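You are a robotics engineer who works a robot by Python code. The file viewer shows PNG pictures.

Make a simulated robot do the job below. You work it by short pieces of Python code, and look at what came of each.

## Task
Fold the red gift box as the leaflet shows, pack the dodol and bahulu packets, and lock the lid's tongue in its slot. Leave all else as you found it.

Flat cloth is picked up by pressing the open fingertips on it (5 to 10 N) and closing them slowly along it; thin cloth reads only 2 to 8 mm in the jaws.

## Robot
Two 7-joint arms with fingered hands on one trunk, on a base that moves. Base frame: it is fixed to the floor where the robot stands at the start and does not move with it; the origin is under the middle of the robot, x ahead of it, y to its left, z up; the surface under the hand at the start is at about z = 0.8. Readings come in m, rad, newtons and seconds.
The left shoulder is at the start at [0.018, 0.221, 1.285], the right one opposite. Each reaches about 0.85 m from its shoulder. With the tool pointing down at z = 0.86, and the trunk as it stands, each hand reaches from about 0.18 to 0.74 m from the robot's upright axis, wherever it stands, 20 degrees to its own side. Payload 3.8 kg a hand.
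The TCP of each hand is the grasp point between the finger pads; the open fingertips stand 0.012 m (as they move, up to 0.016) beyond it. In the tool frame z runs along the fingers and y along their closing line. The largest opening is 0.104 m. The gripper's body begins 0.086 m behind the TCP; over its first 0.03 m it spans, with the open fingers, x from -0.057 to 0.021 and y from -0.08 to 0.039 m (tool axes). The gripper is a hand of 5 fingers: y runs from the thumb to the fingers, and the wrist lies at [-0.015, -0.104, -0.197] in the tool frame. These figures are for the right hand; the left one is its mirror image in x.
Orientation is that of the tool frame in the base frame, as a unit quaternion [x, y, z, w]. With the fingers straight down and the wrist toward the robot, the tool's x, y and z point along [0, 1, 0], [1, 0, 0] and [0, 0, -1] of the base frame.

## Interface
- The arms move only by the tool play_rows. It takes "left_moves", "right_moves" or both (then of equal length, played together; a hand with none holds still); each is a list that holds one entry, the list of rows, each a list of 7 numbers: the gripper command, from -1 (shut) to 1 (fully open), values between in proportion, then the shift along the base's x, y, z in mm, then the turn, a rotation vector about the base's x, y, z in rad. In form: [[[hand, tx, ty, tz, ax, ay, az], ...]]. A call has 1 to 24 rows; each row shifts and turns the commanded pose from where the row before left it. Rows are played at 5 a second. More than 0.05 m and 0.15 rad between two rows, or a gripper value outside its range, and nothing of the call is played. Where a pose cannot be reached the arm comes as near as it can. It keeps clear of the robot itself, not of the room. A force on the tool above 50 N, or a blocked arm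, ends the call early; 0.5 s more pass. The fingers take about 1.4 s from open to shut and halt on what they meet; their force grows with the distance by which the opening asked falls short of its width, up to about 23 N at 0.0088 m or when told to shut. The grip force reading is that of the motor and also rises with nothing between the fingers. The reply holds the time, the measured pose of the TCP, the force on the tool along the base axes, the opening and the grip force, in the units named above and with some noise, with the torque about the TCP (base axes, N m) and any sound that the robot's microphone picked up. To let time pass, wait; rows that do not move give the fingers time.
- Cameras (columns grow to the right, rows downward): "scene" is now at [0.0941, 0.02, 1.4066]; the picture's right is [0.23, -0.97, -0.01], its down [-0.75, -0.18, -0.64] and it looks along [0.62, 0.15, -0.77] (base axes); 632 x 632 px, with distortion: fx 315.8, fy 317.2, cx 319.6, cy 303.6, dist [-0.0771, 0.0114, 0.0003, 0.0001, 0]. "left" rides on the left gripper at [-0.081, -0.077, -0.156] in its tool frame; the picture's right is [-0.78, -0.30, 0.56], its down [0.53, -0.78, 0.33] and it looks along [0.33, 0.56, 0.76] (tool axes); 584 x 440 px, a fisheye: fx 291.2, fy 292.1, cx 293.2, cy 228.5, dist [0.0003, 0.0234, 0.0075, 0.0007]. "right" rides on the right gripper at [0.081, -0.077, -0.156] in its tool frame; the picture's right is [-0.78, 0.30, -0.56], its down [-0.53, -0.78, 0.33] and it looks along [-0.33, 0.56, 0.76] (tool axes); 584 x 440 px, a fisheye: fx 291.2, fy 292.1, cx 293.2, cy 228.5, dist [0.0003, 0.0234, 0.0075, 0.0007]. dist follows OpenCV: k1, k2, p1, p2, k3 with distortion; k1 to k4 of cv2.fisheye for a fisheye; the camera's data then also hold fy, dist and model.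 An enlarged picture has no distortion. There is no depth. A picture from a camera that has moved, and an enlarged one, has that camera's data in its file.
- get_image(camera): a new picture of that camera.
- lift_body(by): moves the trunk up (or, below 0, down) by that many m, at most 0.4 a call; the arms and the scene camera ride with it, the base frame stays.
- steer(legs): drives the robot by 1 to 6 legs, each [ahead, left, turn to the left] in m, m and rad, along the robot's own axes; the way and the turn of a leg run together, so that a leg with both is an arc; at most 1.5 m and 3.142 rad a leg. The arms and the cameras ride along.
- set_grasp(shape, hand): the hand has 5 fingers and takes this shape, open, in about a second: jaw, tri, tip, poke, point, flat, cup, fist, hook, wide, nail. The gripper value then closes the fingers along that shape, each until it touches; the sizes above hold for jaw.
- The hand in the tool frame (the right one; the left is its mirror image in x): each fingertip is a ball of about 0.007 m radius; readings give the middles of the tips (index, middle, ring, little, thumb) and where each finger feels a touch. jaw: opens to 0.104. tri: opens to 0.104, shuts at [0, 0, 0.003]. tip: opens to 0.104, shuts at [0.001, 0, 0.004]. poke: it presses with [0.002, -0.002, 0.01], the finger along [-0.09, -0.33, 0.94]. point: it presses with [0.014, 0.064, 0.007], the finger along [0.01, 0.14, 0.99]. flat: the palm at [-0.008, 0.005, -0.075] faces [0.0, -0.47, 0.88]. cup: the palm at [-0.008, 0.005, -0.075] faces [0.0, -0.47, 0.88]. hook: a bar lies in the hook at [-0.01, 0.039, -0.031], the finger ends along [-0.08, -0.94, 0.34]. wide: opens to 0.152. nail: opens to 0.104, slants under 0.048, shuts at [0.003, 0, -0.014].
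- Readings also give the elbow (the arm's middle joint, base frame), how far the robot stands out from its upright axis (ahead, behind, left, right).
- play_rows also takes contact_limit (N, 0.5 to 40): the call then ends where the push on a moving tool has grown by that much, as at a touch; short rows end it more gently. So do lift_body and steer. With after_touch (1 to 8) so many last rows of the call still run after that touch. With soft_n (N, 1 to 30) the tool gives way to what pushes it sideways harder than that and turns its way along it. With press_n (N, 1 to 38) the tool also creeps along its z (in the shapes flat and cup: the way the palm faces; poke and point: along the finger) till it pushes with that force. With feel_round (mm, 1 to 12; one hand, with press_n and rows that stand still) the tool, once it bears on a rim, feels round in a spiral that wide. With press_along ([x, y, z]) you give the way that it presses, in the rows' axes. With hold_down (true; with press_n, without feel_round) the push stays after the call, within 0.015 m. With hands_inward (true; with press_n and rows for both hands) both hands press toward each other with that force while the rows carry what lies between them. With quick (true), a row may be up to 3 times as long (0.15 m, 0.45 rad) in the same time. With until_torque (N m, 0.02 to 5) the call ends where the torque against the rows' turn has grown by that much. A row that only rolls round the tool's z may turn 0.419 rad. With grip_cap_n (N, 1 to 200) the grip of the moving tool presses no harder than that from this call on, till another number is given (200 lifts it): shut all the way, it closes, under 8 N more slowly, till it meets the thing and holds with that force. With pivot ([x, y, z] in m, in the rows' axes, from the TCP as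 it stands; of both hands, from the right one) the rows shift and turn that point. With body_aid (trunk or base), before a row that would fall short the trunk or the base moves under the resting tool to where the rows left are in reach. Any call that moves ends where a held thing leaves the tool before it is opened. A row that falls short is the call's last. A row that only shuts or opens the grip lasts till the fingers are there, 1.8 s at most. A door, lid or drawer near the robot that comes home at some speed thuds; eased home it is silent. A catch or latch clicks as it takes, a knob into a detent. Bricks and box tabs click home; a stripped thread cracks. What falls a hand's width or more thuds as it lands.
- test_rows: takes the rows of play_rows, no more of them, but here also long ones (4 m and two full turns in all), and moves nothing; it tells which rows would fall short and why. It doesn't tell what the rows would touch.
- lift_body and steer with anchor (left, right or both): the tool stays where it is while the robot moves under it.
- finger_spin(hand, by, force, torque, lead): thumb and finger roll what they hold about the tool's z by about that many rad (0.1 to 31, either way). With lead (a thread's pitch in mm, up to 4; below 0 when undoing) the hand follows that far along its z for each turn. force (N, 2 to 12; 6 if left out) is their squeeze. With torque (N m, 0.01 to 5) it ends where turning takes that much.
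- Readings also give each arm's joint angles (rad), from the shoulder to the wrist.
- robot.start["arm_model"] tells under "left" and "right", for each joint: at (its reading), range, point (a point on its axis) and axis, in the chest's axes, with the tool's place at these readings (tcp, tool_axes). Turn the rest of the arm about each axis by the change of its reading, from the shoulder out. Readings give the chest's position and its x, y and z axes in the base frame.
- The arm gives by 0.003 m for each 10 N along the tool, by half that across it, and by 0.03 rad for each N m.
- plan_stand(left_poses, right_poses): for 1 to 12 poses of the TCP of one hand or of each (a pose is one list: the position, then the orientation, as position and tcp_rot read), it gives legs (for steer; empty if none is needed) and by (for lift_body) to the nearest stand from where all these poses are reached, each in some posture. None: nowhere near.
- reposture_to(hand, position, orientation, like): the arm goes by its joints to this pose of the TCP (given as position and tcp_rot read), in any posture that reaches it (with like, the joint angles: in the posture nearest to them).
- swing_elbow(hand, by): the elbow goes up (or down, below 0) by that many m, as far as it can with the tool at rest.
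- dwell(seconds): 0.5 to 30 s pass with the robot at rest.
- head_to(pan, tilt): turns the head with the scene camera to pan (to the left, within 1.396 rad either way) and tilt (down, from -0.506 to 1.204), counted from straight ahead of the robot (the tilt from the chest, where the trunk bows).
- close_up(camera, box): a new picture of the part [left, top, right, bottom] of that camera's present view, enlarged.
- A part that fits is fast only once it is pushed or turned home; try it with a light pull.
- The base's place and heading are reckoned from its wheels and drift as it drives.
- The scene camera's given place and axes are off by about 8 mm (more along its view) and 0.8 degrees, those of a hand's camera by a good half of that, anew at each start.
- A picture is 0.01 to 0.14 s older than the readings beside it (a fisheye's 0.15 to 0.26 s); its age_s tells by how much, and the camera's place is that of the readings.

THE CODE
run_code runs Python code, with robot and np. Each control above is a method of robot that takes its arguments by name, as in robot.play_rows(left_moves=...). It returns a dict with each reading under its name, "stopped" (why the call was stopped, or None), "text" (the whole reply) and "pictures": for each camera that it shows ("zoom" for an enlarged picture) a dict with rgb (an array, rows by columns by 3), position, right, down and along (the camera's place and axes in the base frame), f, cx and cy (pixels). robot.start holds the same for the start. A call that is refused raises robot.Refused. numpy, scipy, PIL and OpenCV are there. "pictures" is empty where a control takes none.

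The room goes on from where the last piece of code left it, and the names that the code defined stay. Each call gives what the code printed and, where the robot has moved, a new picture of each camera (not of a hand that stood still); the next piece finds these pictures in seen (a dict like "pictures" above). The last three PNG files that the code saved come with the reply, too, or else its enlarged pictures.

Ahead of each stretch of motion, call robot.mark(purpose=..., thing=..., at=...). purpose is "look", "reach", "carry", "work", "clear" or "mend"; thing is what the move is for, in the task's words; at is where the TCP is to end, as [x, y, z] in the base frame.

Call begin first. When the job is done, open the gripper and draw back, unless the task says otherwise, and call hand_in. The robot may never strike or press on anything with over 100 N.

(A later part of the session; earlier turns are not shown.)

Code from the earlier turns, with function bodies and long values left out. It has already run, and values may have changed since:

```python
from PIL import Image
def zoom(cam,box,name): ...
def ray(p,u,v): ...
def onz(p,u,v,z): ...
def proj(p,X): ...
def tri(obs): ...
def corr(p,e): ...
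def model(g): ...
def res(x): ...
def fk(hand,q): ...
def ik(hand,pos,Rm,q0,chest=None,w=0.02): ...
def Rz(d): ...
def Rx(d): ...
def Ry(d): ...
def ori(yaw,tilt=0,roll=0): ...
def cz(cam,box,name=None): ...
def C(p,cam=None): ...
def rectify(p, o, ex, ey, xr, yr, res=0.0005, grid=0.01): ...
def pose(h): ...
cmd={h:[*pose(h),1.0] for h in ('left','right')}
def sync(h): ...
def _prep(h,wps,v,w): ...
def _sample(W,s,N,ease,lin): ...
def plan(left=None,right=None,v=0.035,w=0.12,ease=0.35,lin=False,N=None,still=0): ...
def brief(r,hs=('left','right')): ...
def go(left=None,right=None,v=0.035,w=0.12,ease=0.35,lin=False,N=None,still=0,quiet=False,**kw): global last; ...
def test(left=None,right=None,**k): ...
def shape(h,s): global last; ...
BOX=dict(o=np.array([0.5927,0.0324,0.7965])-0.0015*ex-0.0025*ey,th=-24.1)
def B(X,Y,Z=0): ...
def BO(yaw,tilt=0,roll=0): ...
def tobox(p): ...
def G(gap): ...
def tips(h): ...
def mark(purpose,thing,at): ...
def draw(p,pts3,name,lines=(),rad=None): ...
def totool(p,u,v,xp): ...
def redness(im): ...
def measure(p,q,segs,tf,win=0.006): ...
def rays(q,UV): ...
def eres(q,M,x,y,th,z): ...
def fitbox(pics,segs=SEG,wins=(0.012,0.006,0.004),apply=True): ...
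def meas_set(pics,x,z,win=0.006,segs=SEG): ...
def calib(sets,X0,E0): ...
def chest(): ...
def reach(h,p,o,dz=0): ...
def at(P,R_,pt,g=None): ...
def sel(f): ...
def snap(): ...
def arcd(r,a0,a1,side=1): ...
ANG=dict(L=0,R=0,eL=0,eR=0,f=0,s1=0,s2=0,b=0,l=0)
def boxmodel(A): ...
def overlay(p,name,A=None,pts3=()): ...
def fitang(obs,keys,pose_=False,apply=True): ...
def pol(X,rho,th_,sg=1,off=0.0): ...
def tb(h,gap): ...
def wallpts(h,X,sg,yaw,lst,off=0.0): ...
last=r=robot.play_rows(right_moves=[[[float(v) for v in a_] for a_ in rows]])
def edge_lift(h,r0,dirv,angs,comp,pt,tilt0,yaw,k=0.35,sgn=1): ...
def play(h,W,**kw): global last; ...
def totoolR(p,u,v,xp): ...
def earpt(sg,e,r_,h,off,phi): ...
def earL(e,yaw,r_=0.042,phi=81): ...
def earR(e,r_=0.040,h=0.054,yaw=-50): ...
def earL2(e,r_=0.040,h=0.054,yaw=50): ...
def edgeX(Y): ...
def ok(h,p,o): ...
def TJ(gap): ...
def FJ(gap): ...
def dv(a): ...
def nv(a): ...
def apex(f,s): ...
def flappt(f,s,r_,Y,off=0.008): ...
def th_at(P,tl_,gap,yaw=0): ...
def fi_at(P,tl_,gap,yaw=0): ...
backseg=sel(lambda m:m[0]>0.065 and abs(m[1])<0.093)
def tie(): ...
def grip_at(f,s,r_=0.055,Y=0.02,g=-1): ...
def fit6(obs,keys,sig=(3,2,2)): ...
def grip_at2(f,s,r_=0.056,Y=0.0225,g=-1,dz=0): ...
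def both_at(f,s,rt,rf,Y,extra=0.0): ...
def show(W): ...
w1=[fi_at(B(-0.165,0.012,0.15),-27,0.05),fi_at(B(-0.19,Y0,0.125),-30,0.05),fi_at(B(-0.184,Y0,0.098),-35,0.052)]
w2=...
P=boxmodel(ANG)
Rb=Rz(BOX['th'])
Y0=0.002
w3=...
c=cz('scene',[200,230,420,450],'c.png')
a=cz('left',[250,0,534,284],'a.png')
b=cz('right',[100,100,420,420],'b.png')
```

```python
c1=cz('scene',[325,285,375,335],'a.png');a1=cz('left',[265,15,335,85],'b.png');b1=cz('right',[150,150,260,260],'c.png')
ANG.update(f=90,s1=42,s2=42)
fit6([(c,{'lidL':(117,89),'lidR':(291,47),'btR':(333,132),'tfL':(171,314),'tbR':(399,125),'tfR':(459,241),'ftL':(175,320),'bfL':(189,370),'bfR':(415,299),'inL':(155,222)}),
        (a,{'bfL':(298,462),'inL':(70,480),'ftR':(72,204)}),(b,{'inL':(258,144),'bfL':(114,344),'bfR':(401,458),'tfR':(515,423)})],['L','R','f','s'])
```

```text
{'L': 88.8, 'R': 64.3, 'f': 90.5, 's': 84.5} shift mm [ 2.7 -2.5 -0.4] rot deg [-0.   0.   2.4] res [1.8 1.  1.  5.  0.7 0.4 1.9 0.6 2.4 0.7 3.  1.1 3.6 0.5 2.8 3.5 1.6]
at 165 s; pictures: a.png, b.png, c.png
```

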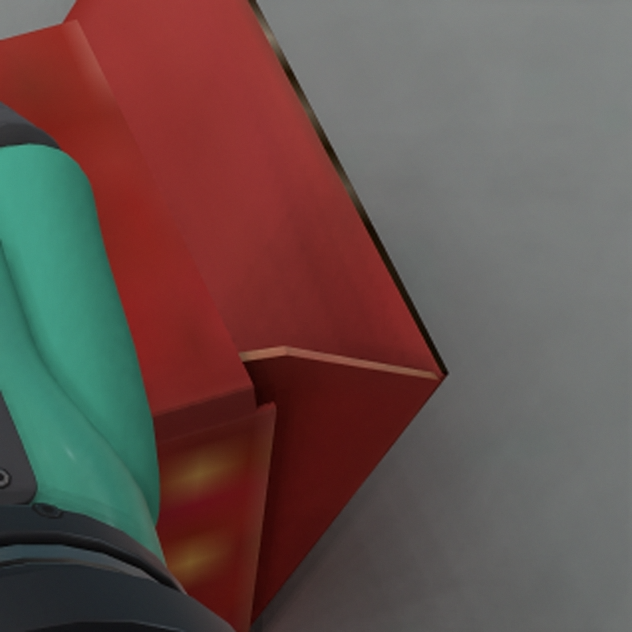

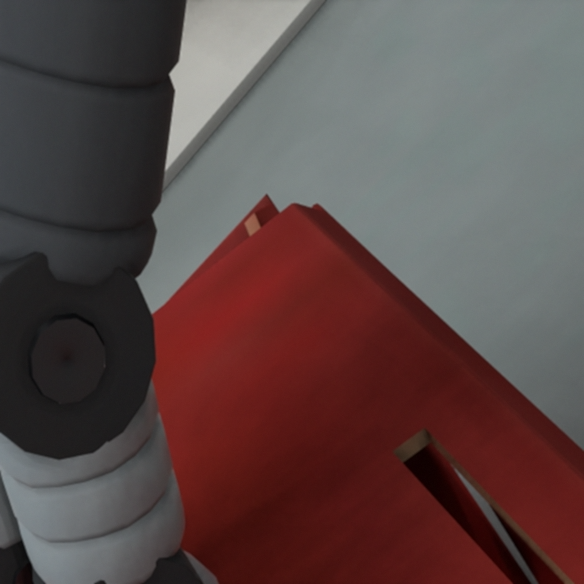

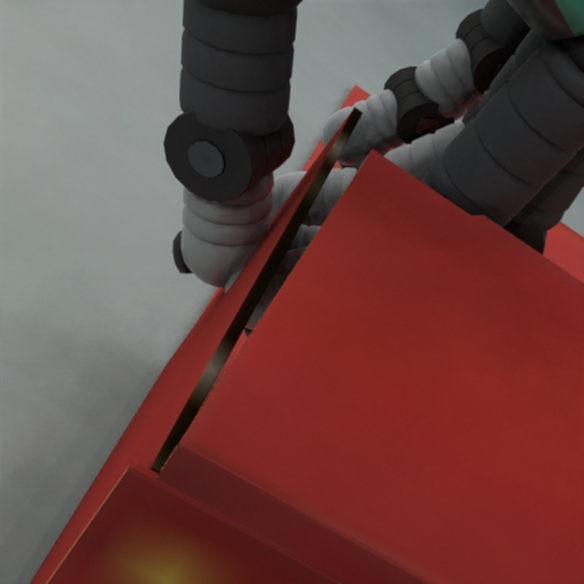

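```python
fitbox_save=dict(o=BOX['o'].copy(),th=BOX['th'])
BOX['o']=B(0.0027,-0.0025);BOX['th']+=2.4
fitbox([c],backseg,wins=(0.006,0.004))
ANG.update(L=89,R=64.3,f=90.5,s1=42,s2=42,eL=90,eR=94)
print(tobox(tips('right')[1]),tobox(tips('right')[4]),tobox(pose('left')[0]))
pc,Rc,gc=cmd['right'];Fc=tobox(pc+Rc@FJ(0.055));print(Fc)
def TF(T,F):
    T=np.array(T,float);F=np.array(F,float);d=F-T;gap=np.linalg.norm(d)-0.0138
    tl_=-np.degrees(np.arctan2(d[2],d[0]))-np.degrees(np.arctan2(0.0016,np.linalg.norm(d)))
    return at(B(*(T+F)/2),BO(0,tl_),(TJ(gap)+FJ(gap))/2,G(max(gap,0)))
wr=[TF([-0.072,Fc[1],0.034],Fc+[-0.001,0,0.001])];show(wr)
for tl_ in (0,8):
    reach('left',B(0.043,-0.113,0.056),BO(-90,tl_))
wl=[(B(0.044,0.093,0.11),None,G(0.03)),(B(0.044,0.0,0.125),BO(-90),G(0.05)),(B(0.043,-0.11,0.105),BO(-90),G(0.06)),(B(0.043,-0.114,0.058),BO(-90),G(0.045))]
test(wl,[wr[0]]*4)
```

```text
fit [ 0.5122  0.1339 -0.4202] [48] rms [np.float64(0.0003)]
[-0.0138 -0.0059  0.0963] [-0.0748  0.0076  0.0645] [0.0432 0.0932 0.0461]
[-0.0106  0.0046  0.09  ]
T [-0.072  0.034] F [-0.0116  0.091 ] gap 0.069 tilt -44
left [0.554 0.021 0.857] [ 1.03 -0.29 -0.84  0.38  1.16 -0.96 -1.1 ] 0.2 0.0 elbow [0.32 0.32 1.15] wrist [0.57 0.13 1.05]
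left [0.554 0.021 0.857] [ 1.13 -0.37 -1.09  0.22  1.3  -0.95 -1.03] 4.6 1.3 elbow [0.32 0.29 1.18] wrist [0.56 0.1  1.07]
every row is in reach
left fingertips at the last pose, as now bent (base frame): [[0.548, 0.016, 0.847], [0.565, 0.015, 0.847], [0.581, 0.019, 0.849], [0.596, 0.018, 0.862], [0.554, 0.027, 0.848]]
right fingertips at the last pose, as now bent (base frame): [[0.495, 0.144, 0.886], [0.494, 0.127, 0.887], [0.492, 0.11, 0.89], [0.485, 0.096, 0.9], [0.444, 0.138, 0.839]]
at 165 s; pictures: scene
```

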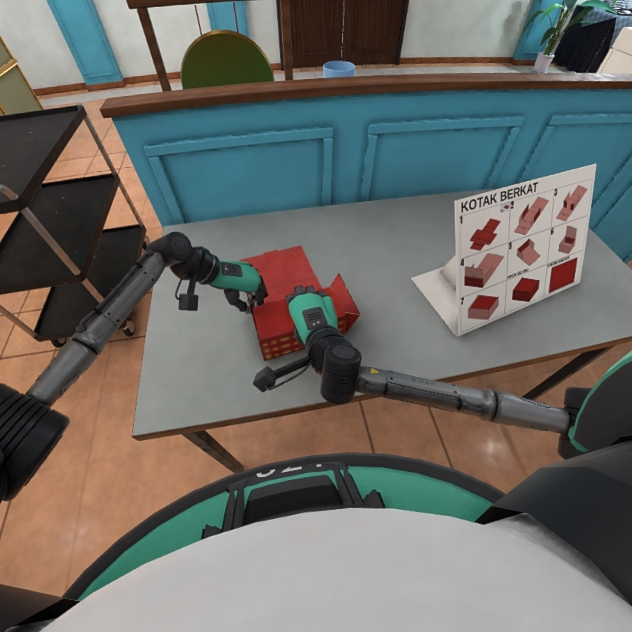

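```python
mark('mend','right side wall of the box',B(0.043,-0.114,0.058))
r=go(right=wr,N=6,ease=0.5,still=2)
print(tobox(tips('right')[1]),tobox(tips('right')[4]))
b=cz('right',[100,100,420,420],'b.png');a=cz('left',[250,0,534,284],'a.png')
```

```text
t 166.9 stopped None
  right pos [0.4684 0.138  0.8683] box [-0.0438  0.0037  0.0673] F [0.8, -0.1, 4.1] T [-0.01, -0.15, -0.01] gap 0.0704 gf 0.1 err mm [ 0.  -0.8  2.3]
   | left_mean force: [0.5, -0.29, 11.89]
   | left_still pressing with: 12
   | left_touch: [[-0.006, 0.0021, 0.003], [0.0109, 0.0008, 0.0026], -, -, [-0.0005, -0.0001, 0.0025]]
   | right_mean force: [0.23, -0.33, 3.53]
   | right_touch: [[0.0061, 0.0386, 0.0094], [-0.0108, 0.0424, 0.012], -, -, -]
   | right joints allow a turn about the tool's z of: [1.571, -2.094]
[-0.0092 -0.0076  0.0962] [-0.0716  0.0026  0.0357]
at 167 s; pictures: scene, right, b.png, a.png
```

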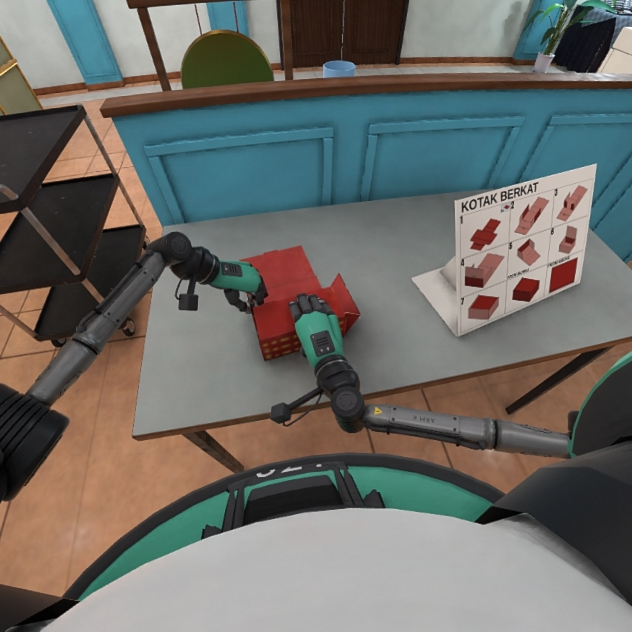

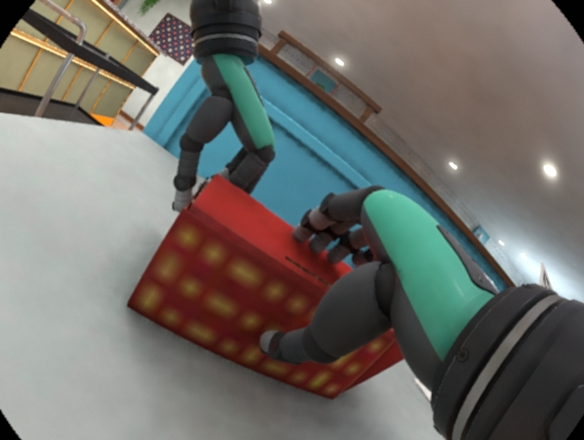

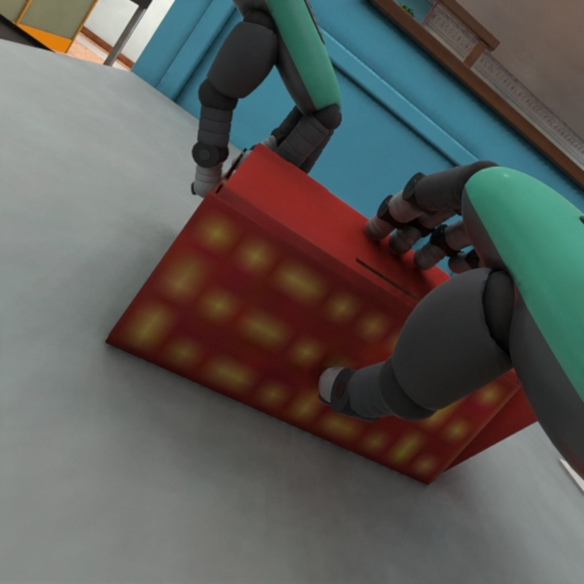

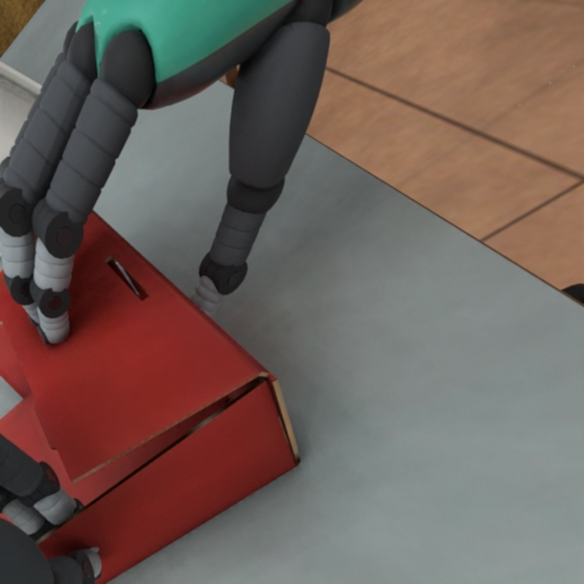

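```python
sync('left')
r=go(left=[(cmd['left'][0]+[0,0,0.003],None,G(0.012)),(B(0.046,0.093,0.052),None,G(0.028))],N=3,ease=0,quiet=True)
wl=[(B(0.049,0.092,0.108),None,G(0.035)),(B(0.049,0.0,0.125),BO(-90),G(0.05)),(B(0.046,-0.108,0.105),BO(-90),G(0.06))]
r=go(left=wl,v=0.028)
print(r['right_contact_force'],tobox(tips('left')[0]),tobox(tips('left')[4]))
c=cz('scene',[200,200,420,420],'c.png');b=cz('right',[100,100,420,420],'b.png')
```

```text
t 171.0 stopped None
  left pos [0.5561 0.0261 0.9003] box [ 0.0447 -0.1075  0.0993] F [0.1, 0.7, 0.1] T [0.02, -0.01, 0.0] gap 0.0577 gf 0.0 err mm [-1.3  0.5 -5.7]
   | right_touch: [[0.0062, 0.0379, 0.0092], [-0.0116, 0.0409, 0.0121], -, -, -]
   | left joints allow a turn about the tool's z of: [0.175, -1.745]
[-0.4, 0.1, 5.0] [ 0.0391 -0.1443  0.0949] [ 0.0447 -0.0697  0.0967]
at 171 s; pictures: scene, left, c.png, b.png
```

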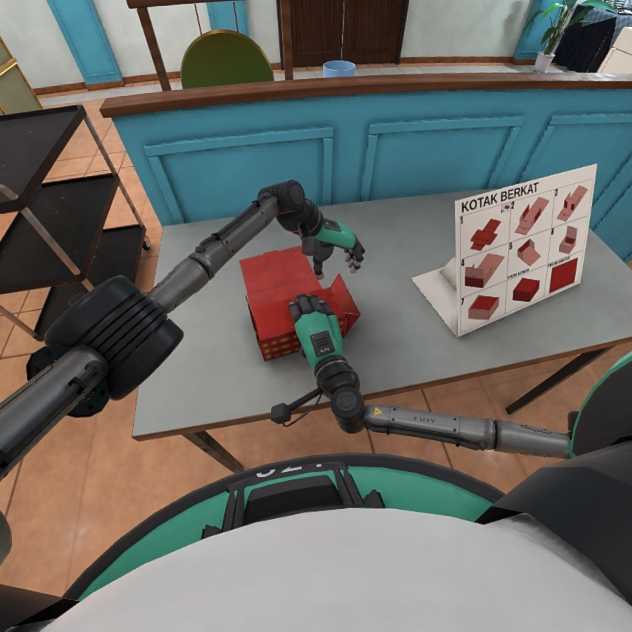

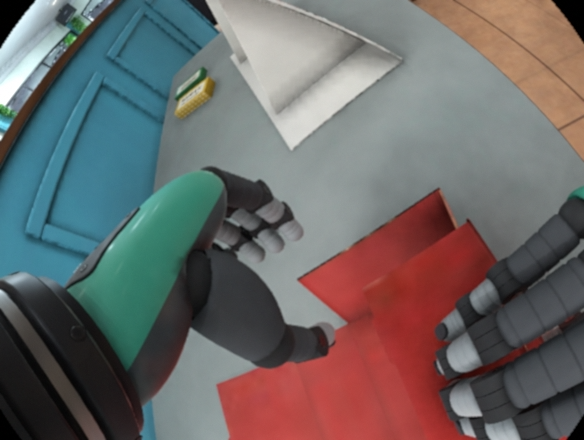

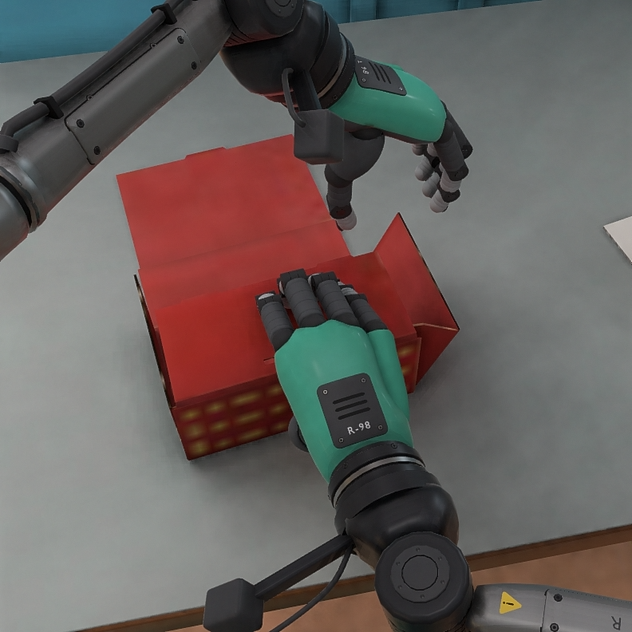

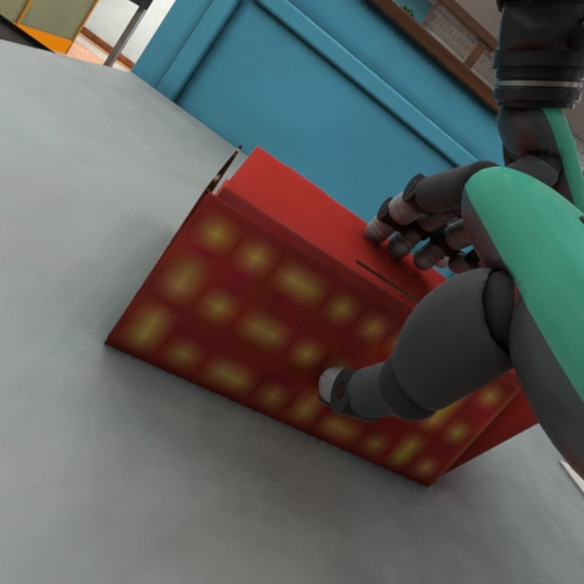

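```python
pk1=cz('left',[150,45,240,135],'a.png')
a=cz('left',[270,160,470,360],'b.png')
Lp=C(seen['left'],'left')
for uv in [(298,280),(440,189)]: print(tobox(onz(Lp,*uv,0.801+0.069)))
print(tobox(onz(C(c),399,212,0.87)),tobox(onz(C(c),460,329,0.87)))
fitang([(c,{'tbL':(135,275),'tbR':(399,212),'tfR':(460,329),'lidL':(117,176),'bfL':(190,459),'bfR':(415,389)})],['L','R'],pose_=True,apply=False)
```

```text
[ 0.059  -0.1229  0.069 ]
[-0.0629 -0.1215  0.069 ]
[ 0.0612 -0.1241  0.069 ] [-0.0618 -0.1242  0.069 ]
{'L': np.float64(87.5), 'R': np.float64(66.1)} [ 0.5107  0.1322 -0.4168] res mm [0.4 0.2 0.5 0.7 0.9 0.2]
at 171 s; pictures: a.png, b.png
```

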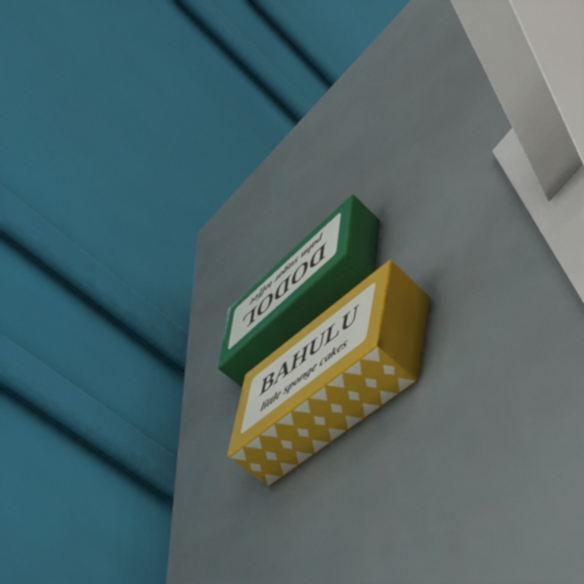

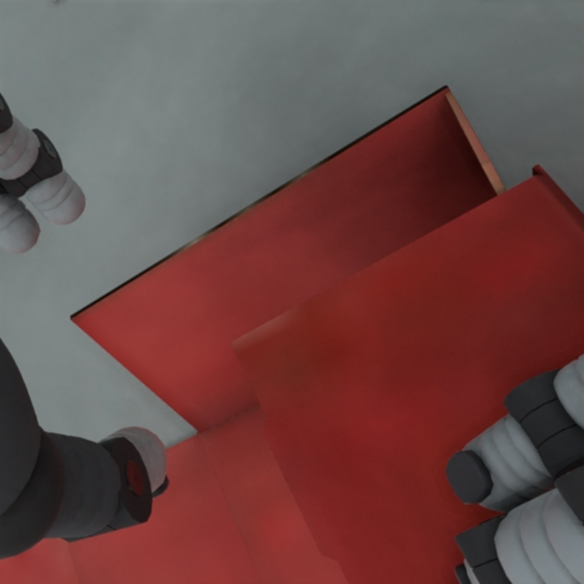

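```python
sync('left')
r=go(left=[(B(0.042,-0.113,0.08),BO(-90),G(0.045)),(B(0.042,-0.1125,0.055),BO(-90),G(0.025))],v=0.014,contact_limit=6)
r=go(left=[(None,None,-1)],N=1,still=2,grip_cap_n=9)
print(r['right_contact_force'],last['left_fingertips'])
c=cz('scene',[200,200,420,420],'c.png');a=cz('left',[270,160,520,410],'b.png')
```

```text
t 173.4 stopped None
  left pos [0.5543 0.0212 0.8559] box [ 0.043  -0.1124  0.0549] F [0.7, 0.1, 0.3] T [0.02, 0.0, 0.03] gap 0.0254 gf 0.1 err mm [ 1.   0.1 -0.1]
   | right_touch: [[0.0059, 0.0381, 0.0089], [-0.0116, 0.0406, 0.0115], -, -, -]
   | left joints allow a turn about the tool's z of: [0.0, -1.745]
t 175.2 stopped None
  left pos [0.5552 0.0217 0.8547] box [ 0.0438 -0.1119  0.0537] F [0.9, -1.8, -0.2] T [0.1, 0.02, 0.03] gap 0.0003 gf 8.7 err mm [ 1.9  0.6 -1.3]
   | left_mean force: [0.27, -0.93, 0.02]
   | left_touch: [[-0.0067, 0.0101, -0.0135], [0.0098, 0.0019, 0.002], -, -, [0.0001, -0.0016, 0.0049]]
   | right_mean force: [0.27, 0.25, 4.39]
   | right_touch: [[0.0061, 0.0378, 0.0088], [-0.0112, 0.0408, 0.0108], -, -, -]
   | left joints allow a turn about the tool's z of: [0.0, -1.745]
[-0.9, 1.5, 4.6] [[-0.0051, 0.007, 0.0046], [0.0103, 0.0062, 0.0035], [0.0274, -0.0003, -0.0002], [0.0427, 0.0015, -0.0121], [0.0, -0.0054, 0.0035]]
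at 175 s; pictures: scene, left, c.png, b.png
```

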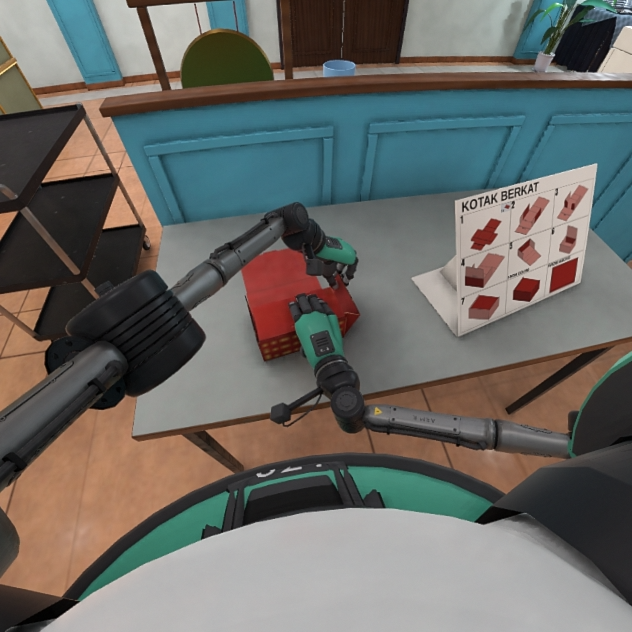

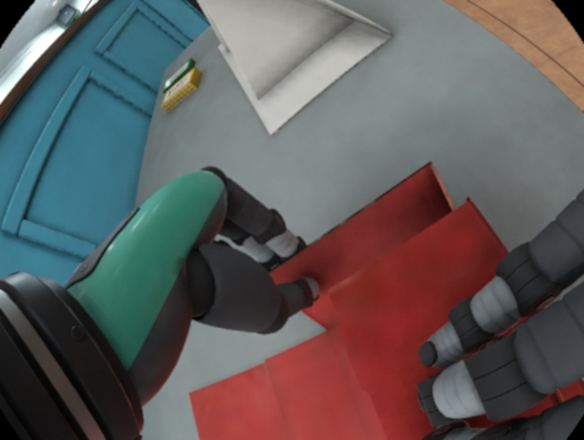

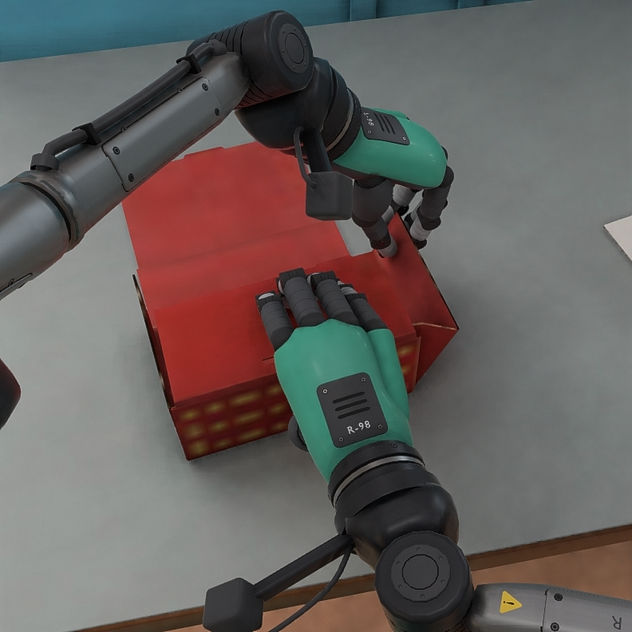

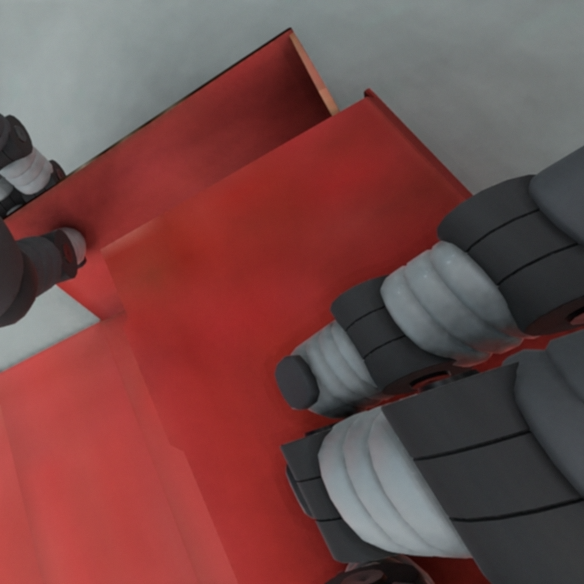

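```python
import inspect
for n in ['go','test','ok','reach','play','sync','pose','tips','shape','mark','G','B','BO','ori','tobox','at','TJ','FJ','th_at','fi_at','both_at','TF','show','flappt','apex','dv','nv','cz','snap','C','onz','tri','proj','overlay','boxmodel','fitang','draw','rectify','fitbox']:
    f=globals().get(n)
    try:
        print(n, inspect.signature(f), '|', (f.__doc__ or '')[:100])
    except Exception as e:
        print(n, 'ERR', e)
print(BOX, ANG)
print({h:(np.round(tobox(cmd[h][0]),4),cmd[h][2]) for h in cmd})
```

```text
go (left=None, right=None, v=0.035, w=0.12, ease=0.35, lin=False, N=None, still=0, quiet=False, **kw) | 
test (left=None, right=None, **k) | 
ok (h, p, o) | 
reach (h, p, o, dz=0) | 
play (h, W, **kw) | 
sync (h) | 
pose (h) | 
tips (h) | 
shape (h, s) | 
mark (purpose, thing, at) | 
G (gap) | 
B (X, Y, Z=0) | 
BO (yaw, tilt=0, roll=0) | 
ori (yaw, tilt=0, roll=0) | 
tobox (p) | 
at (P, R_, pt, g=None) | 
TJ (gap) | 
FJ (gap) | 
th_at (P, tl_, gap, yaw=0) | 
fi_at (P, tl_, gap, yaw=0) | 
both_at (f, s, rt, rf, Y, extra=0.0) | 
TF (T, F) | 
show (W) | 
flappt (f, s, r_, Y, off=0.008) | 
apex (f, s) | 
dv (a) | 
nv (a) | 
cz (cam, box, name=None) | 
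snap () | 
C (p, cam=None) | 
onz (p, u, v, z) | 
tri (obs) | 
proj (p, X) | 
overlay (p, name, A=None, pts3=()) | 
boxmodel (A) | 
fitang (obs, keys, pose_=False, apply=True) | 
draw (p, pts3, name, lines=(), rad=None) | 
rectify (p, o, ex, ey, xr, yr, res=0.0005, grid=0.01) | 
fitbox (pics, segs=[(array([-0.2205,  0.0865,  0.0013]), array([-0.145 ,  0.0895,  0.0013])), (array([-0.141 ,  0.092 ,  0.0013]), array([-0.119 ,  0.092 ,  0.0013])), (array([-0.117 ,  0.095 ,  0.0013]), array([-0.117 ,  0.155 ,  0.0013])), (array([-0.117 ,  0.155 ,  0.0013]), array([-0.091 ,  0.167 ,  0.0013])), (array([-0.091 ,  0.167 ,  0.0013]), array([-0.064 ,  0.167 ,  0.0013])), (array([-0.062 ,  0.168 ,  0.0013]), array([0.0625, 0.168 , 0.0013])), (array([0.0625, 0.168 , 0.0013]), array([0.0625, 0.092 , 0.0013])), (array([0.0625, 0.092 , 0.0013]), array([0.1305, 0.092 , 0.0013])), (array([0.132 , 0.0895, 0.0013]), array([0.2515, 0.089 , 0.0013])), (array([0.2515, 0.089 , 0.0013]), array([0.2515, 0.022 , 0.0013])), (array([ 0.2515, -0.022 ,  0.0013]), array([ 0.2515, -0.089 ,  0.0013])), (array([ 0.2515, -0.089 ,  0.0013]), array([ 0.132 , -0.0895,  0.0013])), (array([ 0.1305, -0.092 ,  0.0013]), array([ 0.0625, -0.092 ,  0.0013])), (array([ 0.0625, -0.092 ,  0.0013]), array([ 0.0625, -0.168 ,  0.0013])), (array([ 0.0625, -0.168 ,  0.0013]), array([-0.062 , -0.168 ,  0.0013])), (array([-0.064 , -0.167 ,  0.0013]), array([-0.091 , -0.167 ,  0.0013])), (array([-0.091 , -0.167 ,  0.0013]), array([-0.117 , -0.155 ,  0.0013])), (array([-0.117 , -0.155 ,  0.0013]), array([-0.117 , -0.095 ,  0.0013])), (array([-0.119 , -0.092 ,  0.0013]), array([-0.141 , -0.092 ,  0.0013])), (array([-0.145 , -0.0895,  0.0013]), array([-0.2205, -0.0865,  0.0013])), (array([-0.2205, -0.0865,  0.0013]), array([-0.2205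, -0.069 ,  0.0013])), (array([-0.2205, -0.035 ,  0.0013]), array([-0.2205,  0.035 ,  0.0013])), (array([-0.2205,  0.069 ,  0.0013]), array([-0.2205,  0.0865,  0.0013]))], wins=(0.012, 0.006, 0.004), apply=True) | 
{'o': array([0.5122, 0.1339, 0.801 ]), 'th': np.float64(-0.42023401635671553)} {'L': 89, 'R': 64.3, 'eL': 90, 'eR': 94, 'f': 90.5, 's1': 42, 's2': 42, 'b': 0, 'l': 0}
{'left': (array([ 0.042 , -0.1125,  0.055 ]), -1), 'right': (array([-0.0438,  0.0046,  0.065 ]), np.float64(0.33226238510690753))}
at 175 s; pictures: none, as the robot has not moved
```

```python
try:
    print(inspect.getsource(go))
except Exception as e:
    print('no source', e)
S=snap()
print(type(S), S.keys() if hasattr(S,'keys') else None)
z=cz('scene',[200,200,420,420],'s_now')
from PIL import Image
Image.fromarray(S['left']['rgb']).save('l_now.png')
Image.fromarray(S['right']['rgb']).save('r_now.png')
```

```text
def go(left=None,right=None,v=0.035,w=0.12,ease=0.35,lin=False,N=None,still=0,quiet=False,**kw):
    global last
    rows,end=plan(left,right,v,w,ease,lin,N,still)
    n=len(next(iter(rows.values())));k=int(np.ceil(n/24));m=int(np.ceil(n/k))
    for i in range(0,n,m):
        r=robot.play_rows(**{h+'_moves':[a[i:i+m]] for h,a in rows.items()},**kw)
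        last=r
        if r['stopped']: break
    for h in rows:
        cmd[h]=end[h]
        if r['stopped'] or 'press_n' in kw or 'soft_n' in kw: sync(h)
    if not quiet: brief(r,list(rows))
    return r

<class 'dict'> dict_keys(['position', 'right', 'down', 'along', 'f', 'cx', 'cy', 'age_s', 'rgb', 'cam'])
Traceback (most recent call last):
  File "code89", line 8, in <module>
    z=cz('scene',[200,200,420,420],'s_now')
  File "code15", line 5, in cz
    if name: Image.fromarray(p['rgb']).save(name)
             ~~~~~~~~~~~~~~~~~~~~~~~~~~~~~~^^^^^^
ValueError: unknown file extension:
at 175 s; pictures: 332_zoom.png, 333_zoom.png
```

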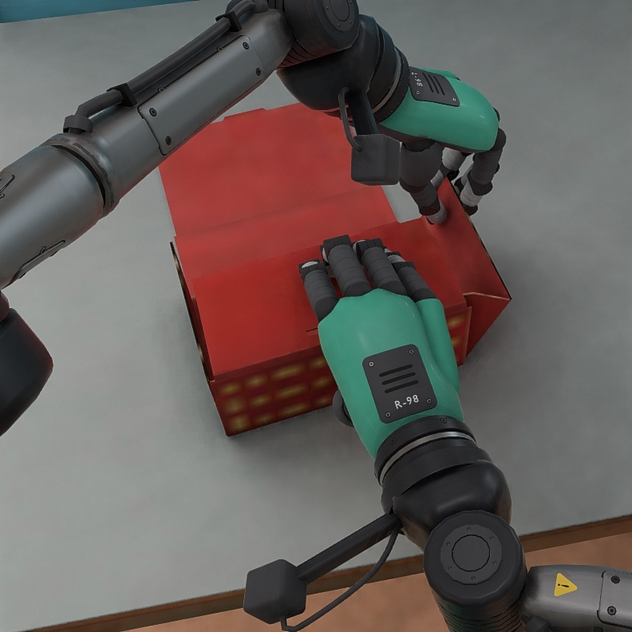

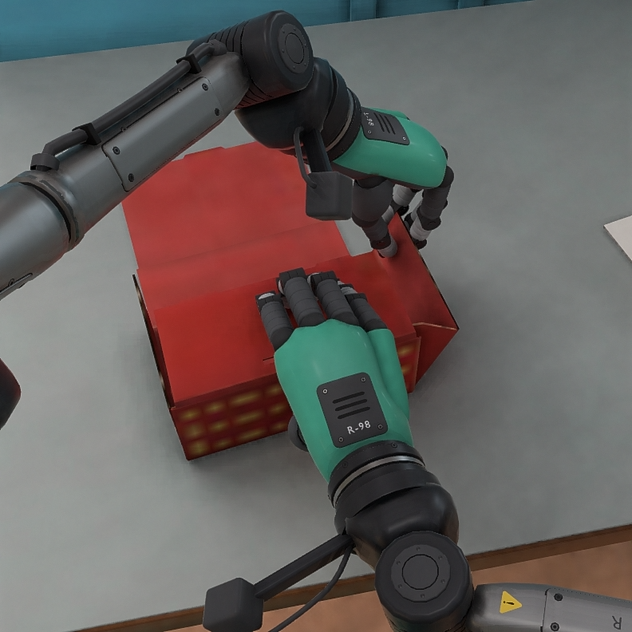

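```python
print(last['text'])
for h in ('left','right'):
    print(h, np.round([tobox(t) for t in tips(h)],4))
```

```text
time: 175.2
left_position: [0.5552, 0.0217, 0.8547]
left_tcp_rot: [1.0, -0.004, 0.001, -0.002]
left_contact_force: [0.9, -1.8, -0.2]
left_mean force: [0.27, -0.93, 0.02]
left_wrist_torque: [0.1, 0.02, 0.03]
left_finger_gap: 0.0003
left_grasp_force: 8.7
left_shape: jaw
left_fingertips: [[-0.0051, 0.007, 0.0046], [0.0103, 0.0062, 0.0035], [0.0274, -0.0003, -0.0002], [0.0427, 0.0015, -0.0121], [0.0, -0.0054, 0.0035]]
left_touch: [[-0.0067, 0.0101, -0.0135], [0.0098, 0.0019, 0.002], -, -, [0.0001, -0.0016, 0.0049]]
left_joint angles: [1.061, -0.227, -1.114, 0.438, 1.398, -0.916, -1.044]
left_elbow: [0.3361, 0.3324, 1.1536]
right_position: [0.4688, 0.1385, 0.8682]
right_tcp_rot: [0.655, 0.653, 0.266, 0.27]
right_contact_force: [-0.9, 1.5, 4.6]
right_mean force: [0.27, 0.25, 4.39]
right_wrist_torque: [-0.01, -0.16, 0.04]
right_finger_gap: 0.0699
right_grasp_force: 0.1
right_shape: jaw
right_fingertips: [[0.0054, 0.0416, 0.0045], [-0.0106, 0.0413, 0.0039], [-0.0278, 0.0413, -0.0002], [-0.0425, 0.0436, -0.0139], [-0.001, -0.0432, 0.0033]]
right_touch: [[0.0061, 0.0378, 0.0088], [-0.0112, 0.0408, 0.0108], -, -, -]
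right_joint angles: [0.202, 0.606, -1.171, 1.834, -1.148, -0.96, 1.738]
right_elbow: [0.0698, -0.1272, 1.0327]
left joints allow a turn about the tool's z of: [0.0, -1.745]
trunk travel left (down, up): [-0.357, 0.1]
robot x, y, heading: [0.0512, 0.243, -0.158]
stands out: [0.595, 0.343, 0.353, 0.438]
chest position: [0.0324, 0.2489, 1.2848]
chest axes: [[0.9877, -0.1539, -0.028], [0.154, 0.9881, 0.0003], [0.0276, -0.0046, 0.9996]]
head pan, tilt: [-0.201, 0.902]
left [[ 0.0388 -0.1189  0.0491]
 [ 0.0541 -0.1181  0.0502]
 [ 0.0712 -0.1116  0.054 ]
 [ 0.0865 -0.1135  0.0659]
 [ 0.0439 -0.1065  0.0502]]
right [[-0.0106  0.0098  0.0932]
 [-0.0112 -0.0062  0.0934]
 [-0.0141 -0.0234  0.0964]
 [-0.022  -0.038   0.1079]
 [-0.0719  0.003   0.0345]]
at 175 s; pictures: none, as the robot has not moved
```

```python
pl=cz('left',[72,0,512,440],'l_now.png')
pr=cz('right',[72,0,512,440],'r_now.png')
ps=cz('scene',[230,240,380,390],'s_now.png')
```

```text
at 175 s; pictures: l_now.png, r_now.png, s_now.png
```

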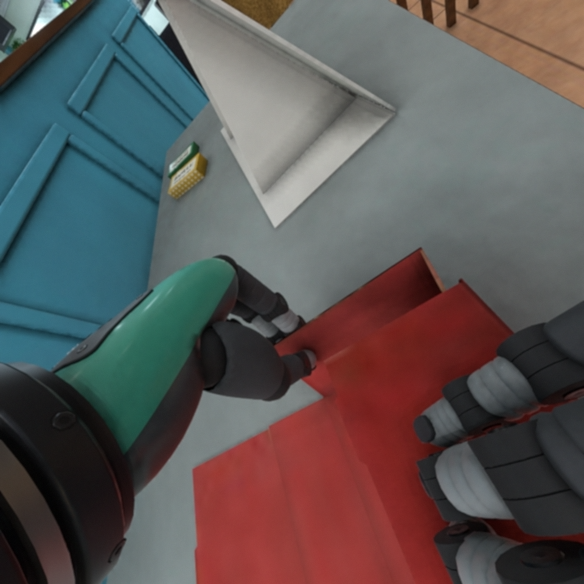

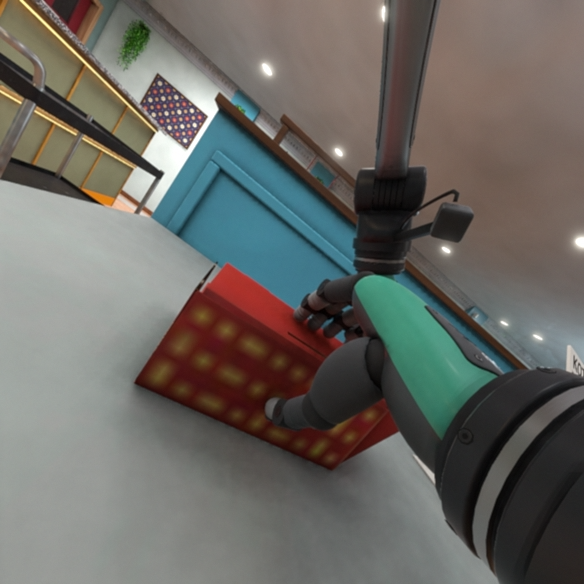

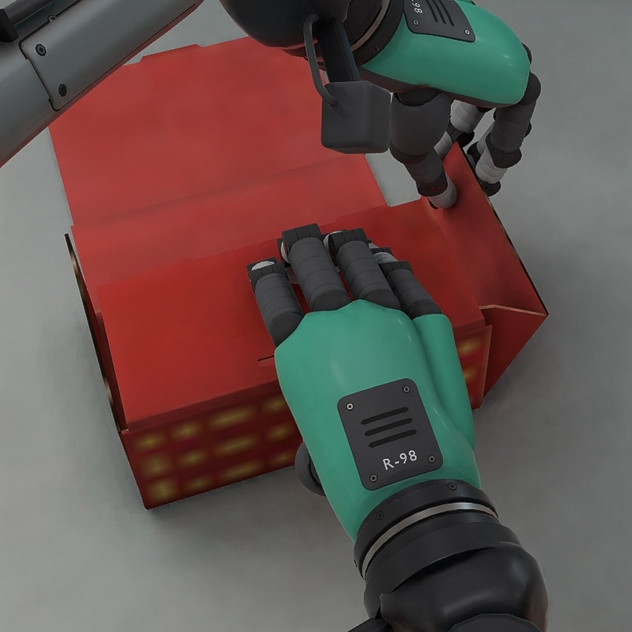

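```python
W=[TF((-0.0698,0.004,0.037),(-0.006,0.004,0.106))]
show(W)
mark('work','red gift box',W[0][0])
r=go(right=W,v=0.006,w=0.04,ease=0.5)
print(last['right_touch'])
sync('left')
p,R_=pose('left')
R_=BO(-90,0)
tgt=B(0.044,-0.0905,0.0565)
mark('work','red gift box',tgt)
r=go(left=[(tgt,R_,-1)],v=0.004,ease=0.5,press_n=4,still=2)
print(np.round([tobox(t) for t in tips('left')],4), last['left_touch'])
ps=cz('scene',[230,240,380,390],'s_now.png')
```

```text
T [-0.0698  0.037 ] F [-0.006  0.106] gap 0.080 tilt -48
t 176.0 stopped None
  right pos [0.4711 0.1369 0.8732] box [-0.0411  0.0027  0.0722] F [-0.9, -0.7, 0.4] T [0.02, -0.01, 0.02] gap 0.0802 gf 0.0 err mm [-1.  -1.3 -1.7]
   | left_touch: [[-0.0054, 0.0005, 0.0019], [0.011, 0.0013, 0.002], -, -, [0.0006, -0.002, 0.0053]]
   | right_touch: [-, [-0.0121, 0.0439, 0.0102], -, -, -]
   | right joints allow a turn about the tool's z of: [1.571, -2.269]
[None, [-0.0121, 0.0439, 0.0102], None, None, None]
t 178.1 stopped None
  left pos [0.5568 0.0417 0.8575] box [ 0.0453 -0.0919  0.0565] F [-1.1, -1.3, 4.1] T [-0.05, 0.01, -0.01] gap 0.0003 gf 8.8 err mm [0. 0. 0.]
   | left_mean force: [-1.25, -1.27, 4.17]
   | left_touch: [[-0.0064, 0.0013, 0.0035], [0.0107, 0.002, 0.0028], -, -, [-0.0004, -0.0012, 0.0027]]
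   | right_mean force: [-0.46, 0.19, 0.46]
   | left joints allow a turn about the tool's z of: [0.0, -1.745]
[[ 0.0389 -0.0981  0.0529]
 [ 0.057  -0.099   0.0524]
 [ 0.0727 -0.0914  0.0568]
 [ 0.088  -0.0929  0.0687]
 [ 0.0451 -0.0854  0.0548]] [[-0.0064, 0.0013, 0.0035], [0.0107, 0.002, 0.0028], None, None, [-0.0004, -0.0012, 0.0027]]
at 178 s; pictures: scene, right, left, s_now.png
```

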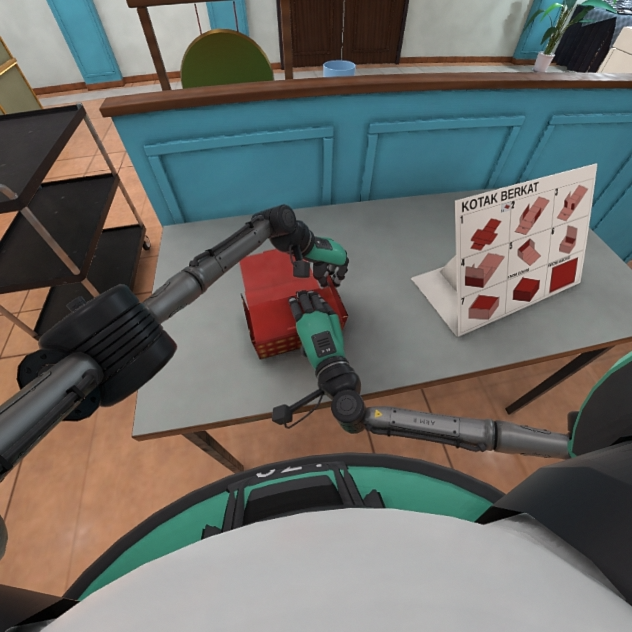

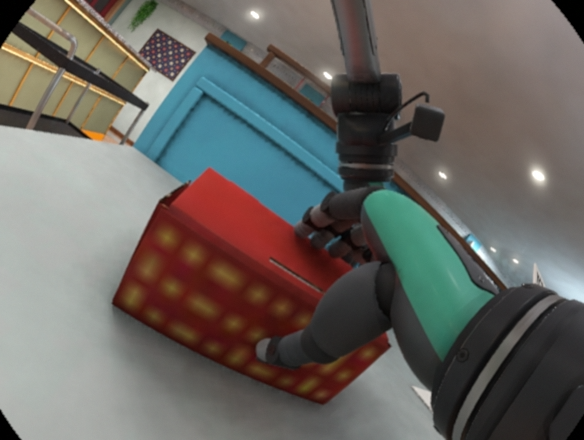

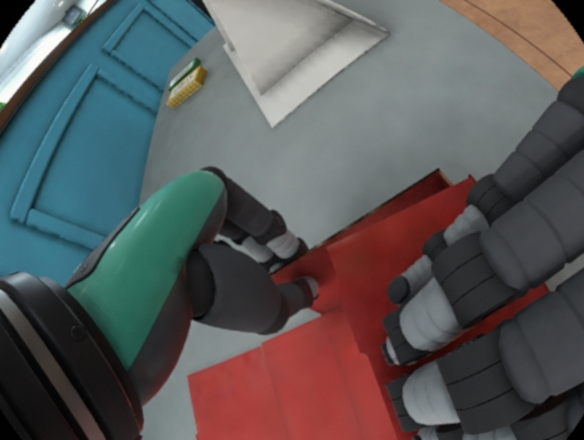

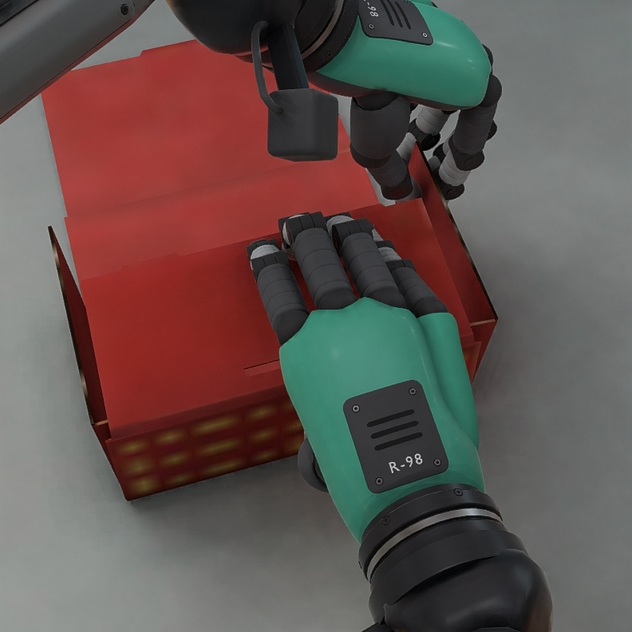

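```python
pa=cz('scene',[232,285,292,365],'a.png')
pb=cz('scene',[305,270,365,350],'b.png')
pc=cz('right',[90,150,270,330],'c.png')
print(pa['rgb'].shape,pb['rgb'].shape,pc['rgb'].shape)
```

```text
(632, 632, 3) (632, 632, 3) (584, 584, 3)
at 178 s; pictures: a.png, b.png, c.png
```

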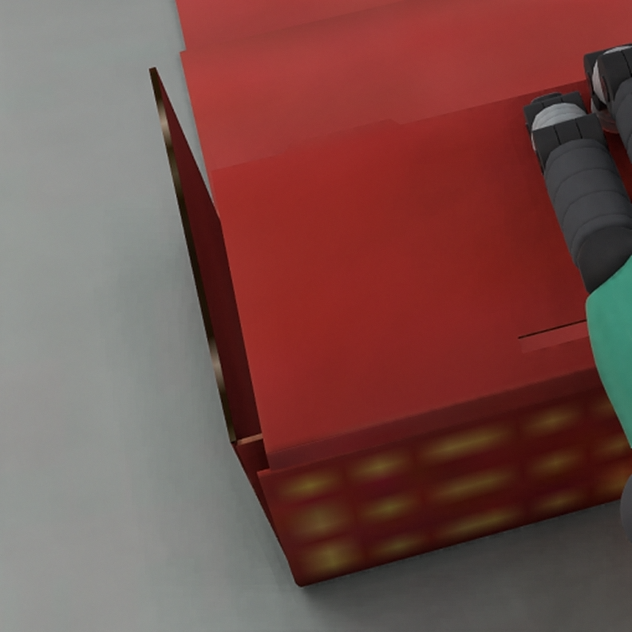

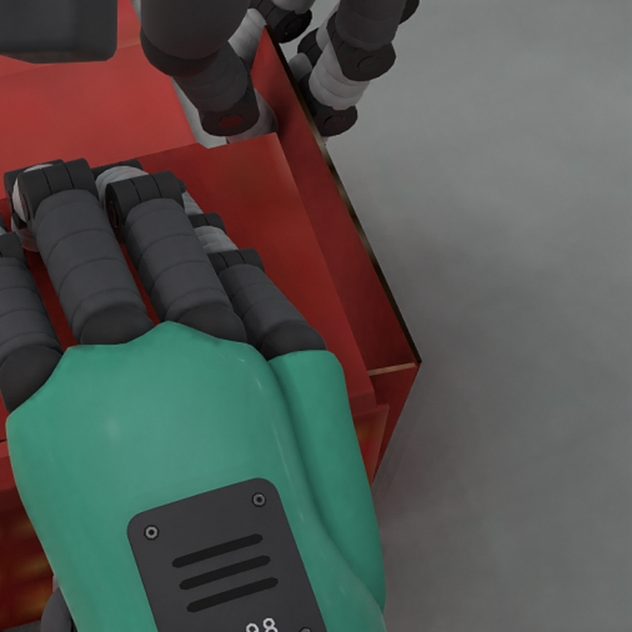

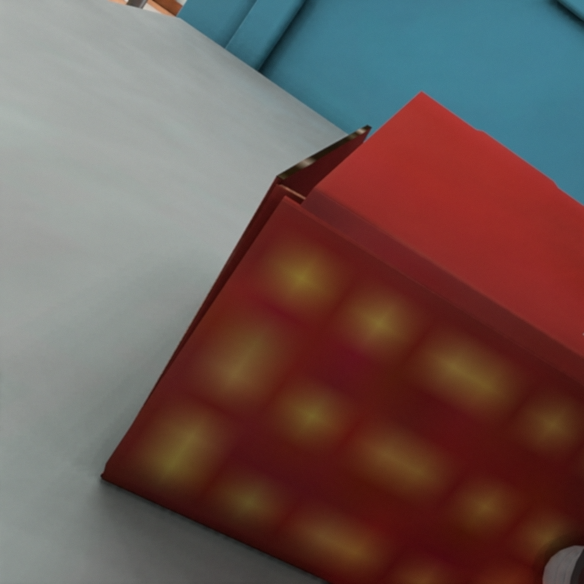

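```python
ANG.update(s1=38,s2=38,L=82,R=80)
obs=[(pa,{'bfL':(299,586),'ftL':(258,472),'tfL':(234,443),'tbL':(153,68),'inL':(213,171),'btL':(181,52),'stL':(266,452)}),
     (pb,{'tfR':(420,363),'ftR':(388,405),'inR':(276,132),'tbR':(268,26)}),
     (pc,{'bfL':(103,476),'ftL':(286,197),'tfL':(277,179),'tbL':(368,126),'inL':(421,92)})]
fitang(obs,['L','R','f','s2'],pose_=True)
print(BOX)
for h in ('left','right'): print(h,np.round([tobox(t) for t in tips(h)],4))
ps=cz('scene',[220,230,380,390]);overlay(ps,'s_now.png',pts3=list(tips('left'))+list(tips('right')))
```

```text
{'L': np.float64(86.3), 'R': np.float64(80.0), 'f': np.float64(82.6), 's2': np.float64(44.5)} [ 0.5154  0.1409 -2.1106] res mm [1.2 0.5 1.1 0.8 0.8 1.1 0.7 0.9 0.6 0.9 0.4 2.5 3.4 1.6 2.  0.7]
{'o': array([0.5154, 0.1409, 0.801 ]), 'th': np.float64(-2.1105530896806384)}
left [[ 0.0388 -0.104   0.0529]
 [ 0.0569 -0.1043  0.0524]
 [ 0.0724 -0.0963  0.0568]
 [ 0.0877 -0.0974  0.0687]
 [ 0.0446 -0.0911  0.0548]]
right [[-0.0088  0.001   0.1056]
 [-0.0075 -0.0153  0.106 ]
 [-0.0104 -0.0326  0.1087]
 [-0.0203 -0.0477  0.1168]
 [-0.0723 -0.0063  0.0355]]
at 178 s; pictures: s_now.png
```

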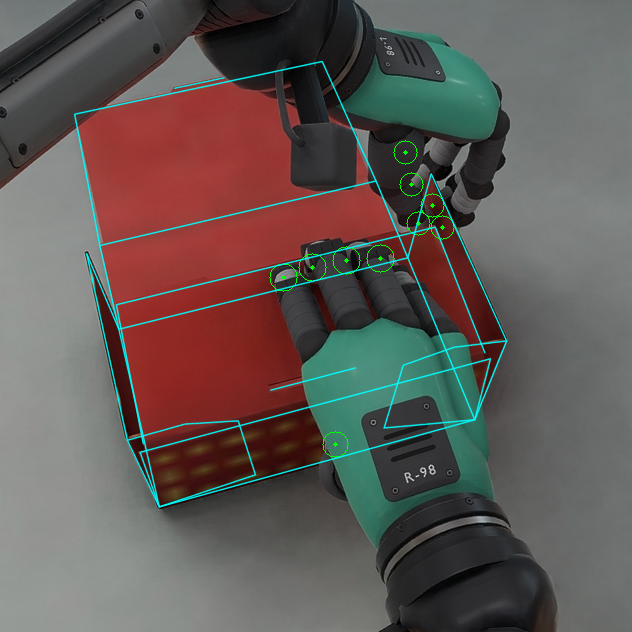

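```python
sync('left')
p,R_=pose('left');q=tobox(p);print(q)
tgt=B(q[0],q[1]+0.0092,q[2]+0.0005)
mark('work','red gift box',tgt)
r=go(left=[(tgt,BO(-90,0),-1)],N=6,ease=0.8,press_n=10,hold_down=True,grip_cap_n=200,still=2)
print(np.round([tobox(t) for t in tips('left')],4), last['left_touch'])
pa=cz('scene',[232,285,292,365],'a.png')
pb=cz('scene',[305,270,365,350],'b.png')
pc=cz('right',[90,150,270,330],'c.png')
```

```text
[ 0.045  -0.0976  0.0565]
t 179.9 stopped None
  left pos [0.558  0.0491 0.8575] box [ 0.046  -0.0902  0.0565] F [1.5, -2.1, 10.1] T [-0.1, -0.02, -0.03] gap 0.0003 gf 23.2 err mm [0. 0. 0.]
   | left_mean force: [1.11, -2.2, 9.47]
   | left_still pressing with: 10
   | left_touch: [[-0.0058, 0.0024, 0.0045], [0.0117, 0.0018, 0.0028], -, -, [-0.0008, 0.0005, 0.0017]]
   | right_mean force: [-0.58, -0.07, -0.05]
   | left joints allow a turn about the tool's z of: [0.0, -1.92]
[[ 0.0395 -0.0962  0.0528]
 [ 0.0577 -0.0965  0.0536]
 [ 0.0734 -0.09    0.0567]
 [ 0.0887 -0.0919  0.0686]
 [ 0.0458 -0.085   0.0548]] [[-0.0058, 0.0024, 0.0045], [0.0117, 0.0018, 0.0028], None, None, [-0.0008, 0.0005, 0.0017]]
at 180 s; pictures: scene, left, a.png, b.png, c.png
```

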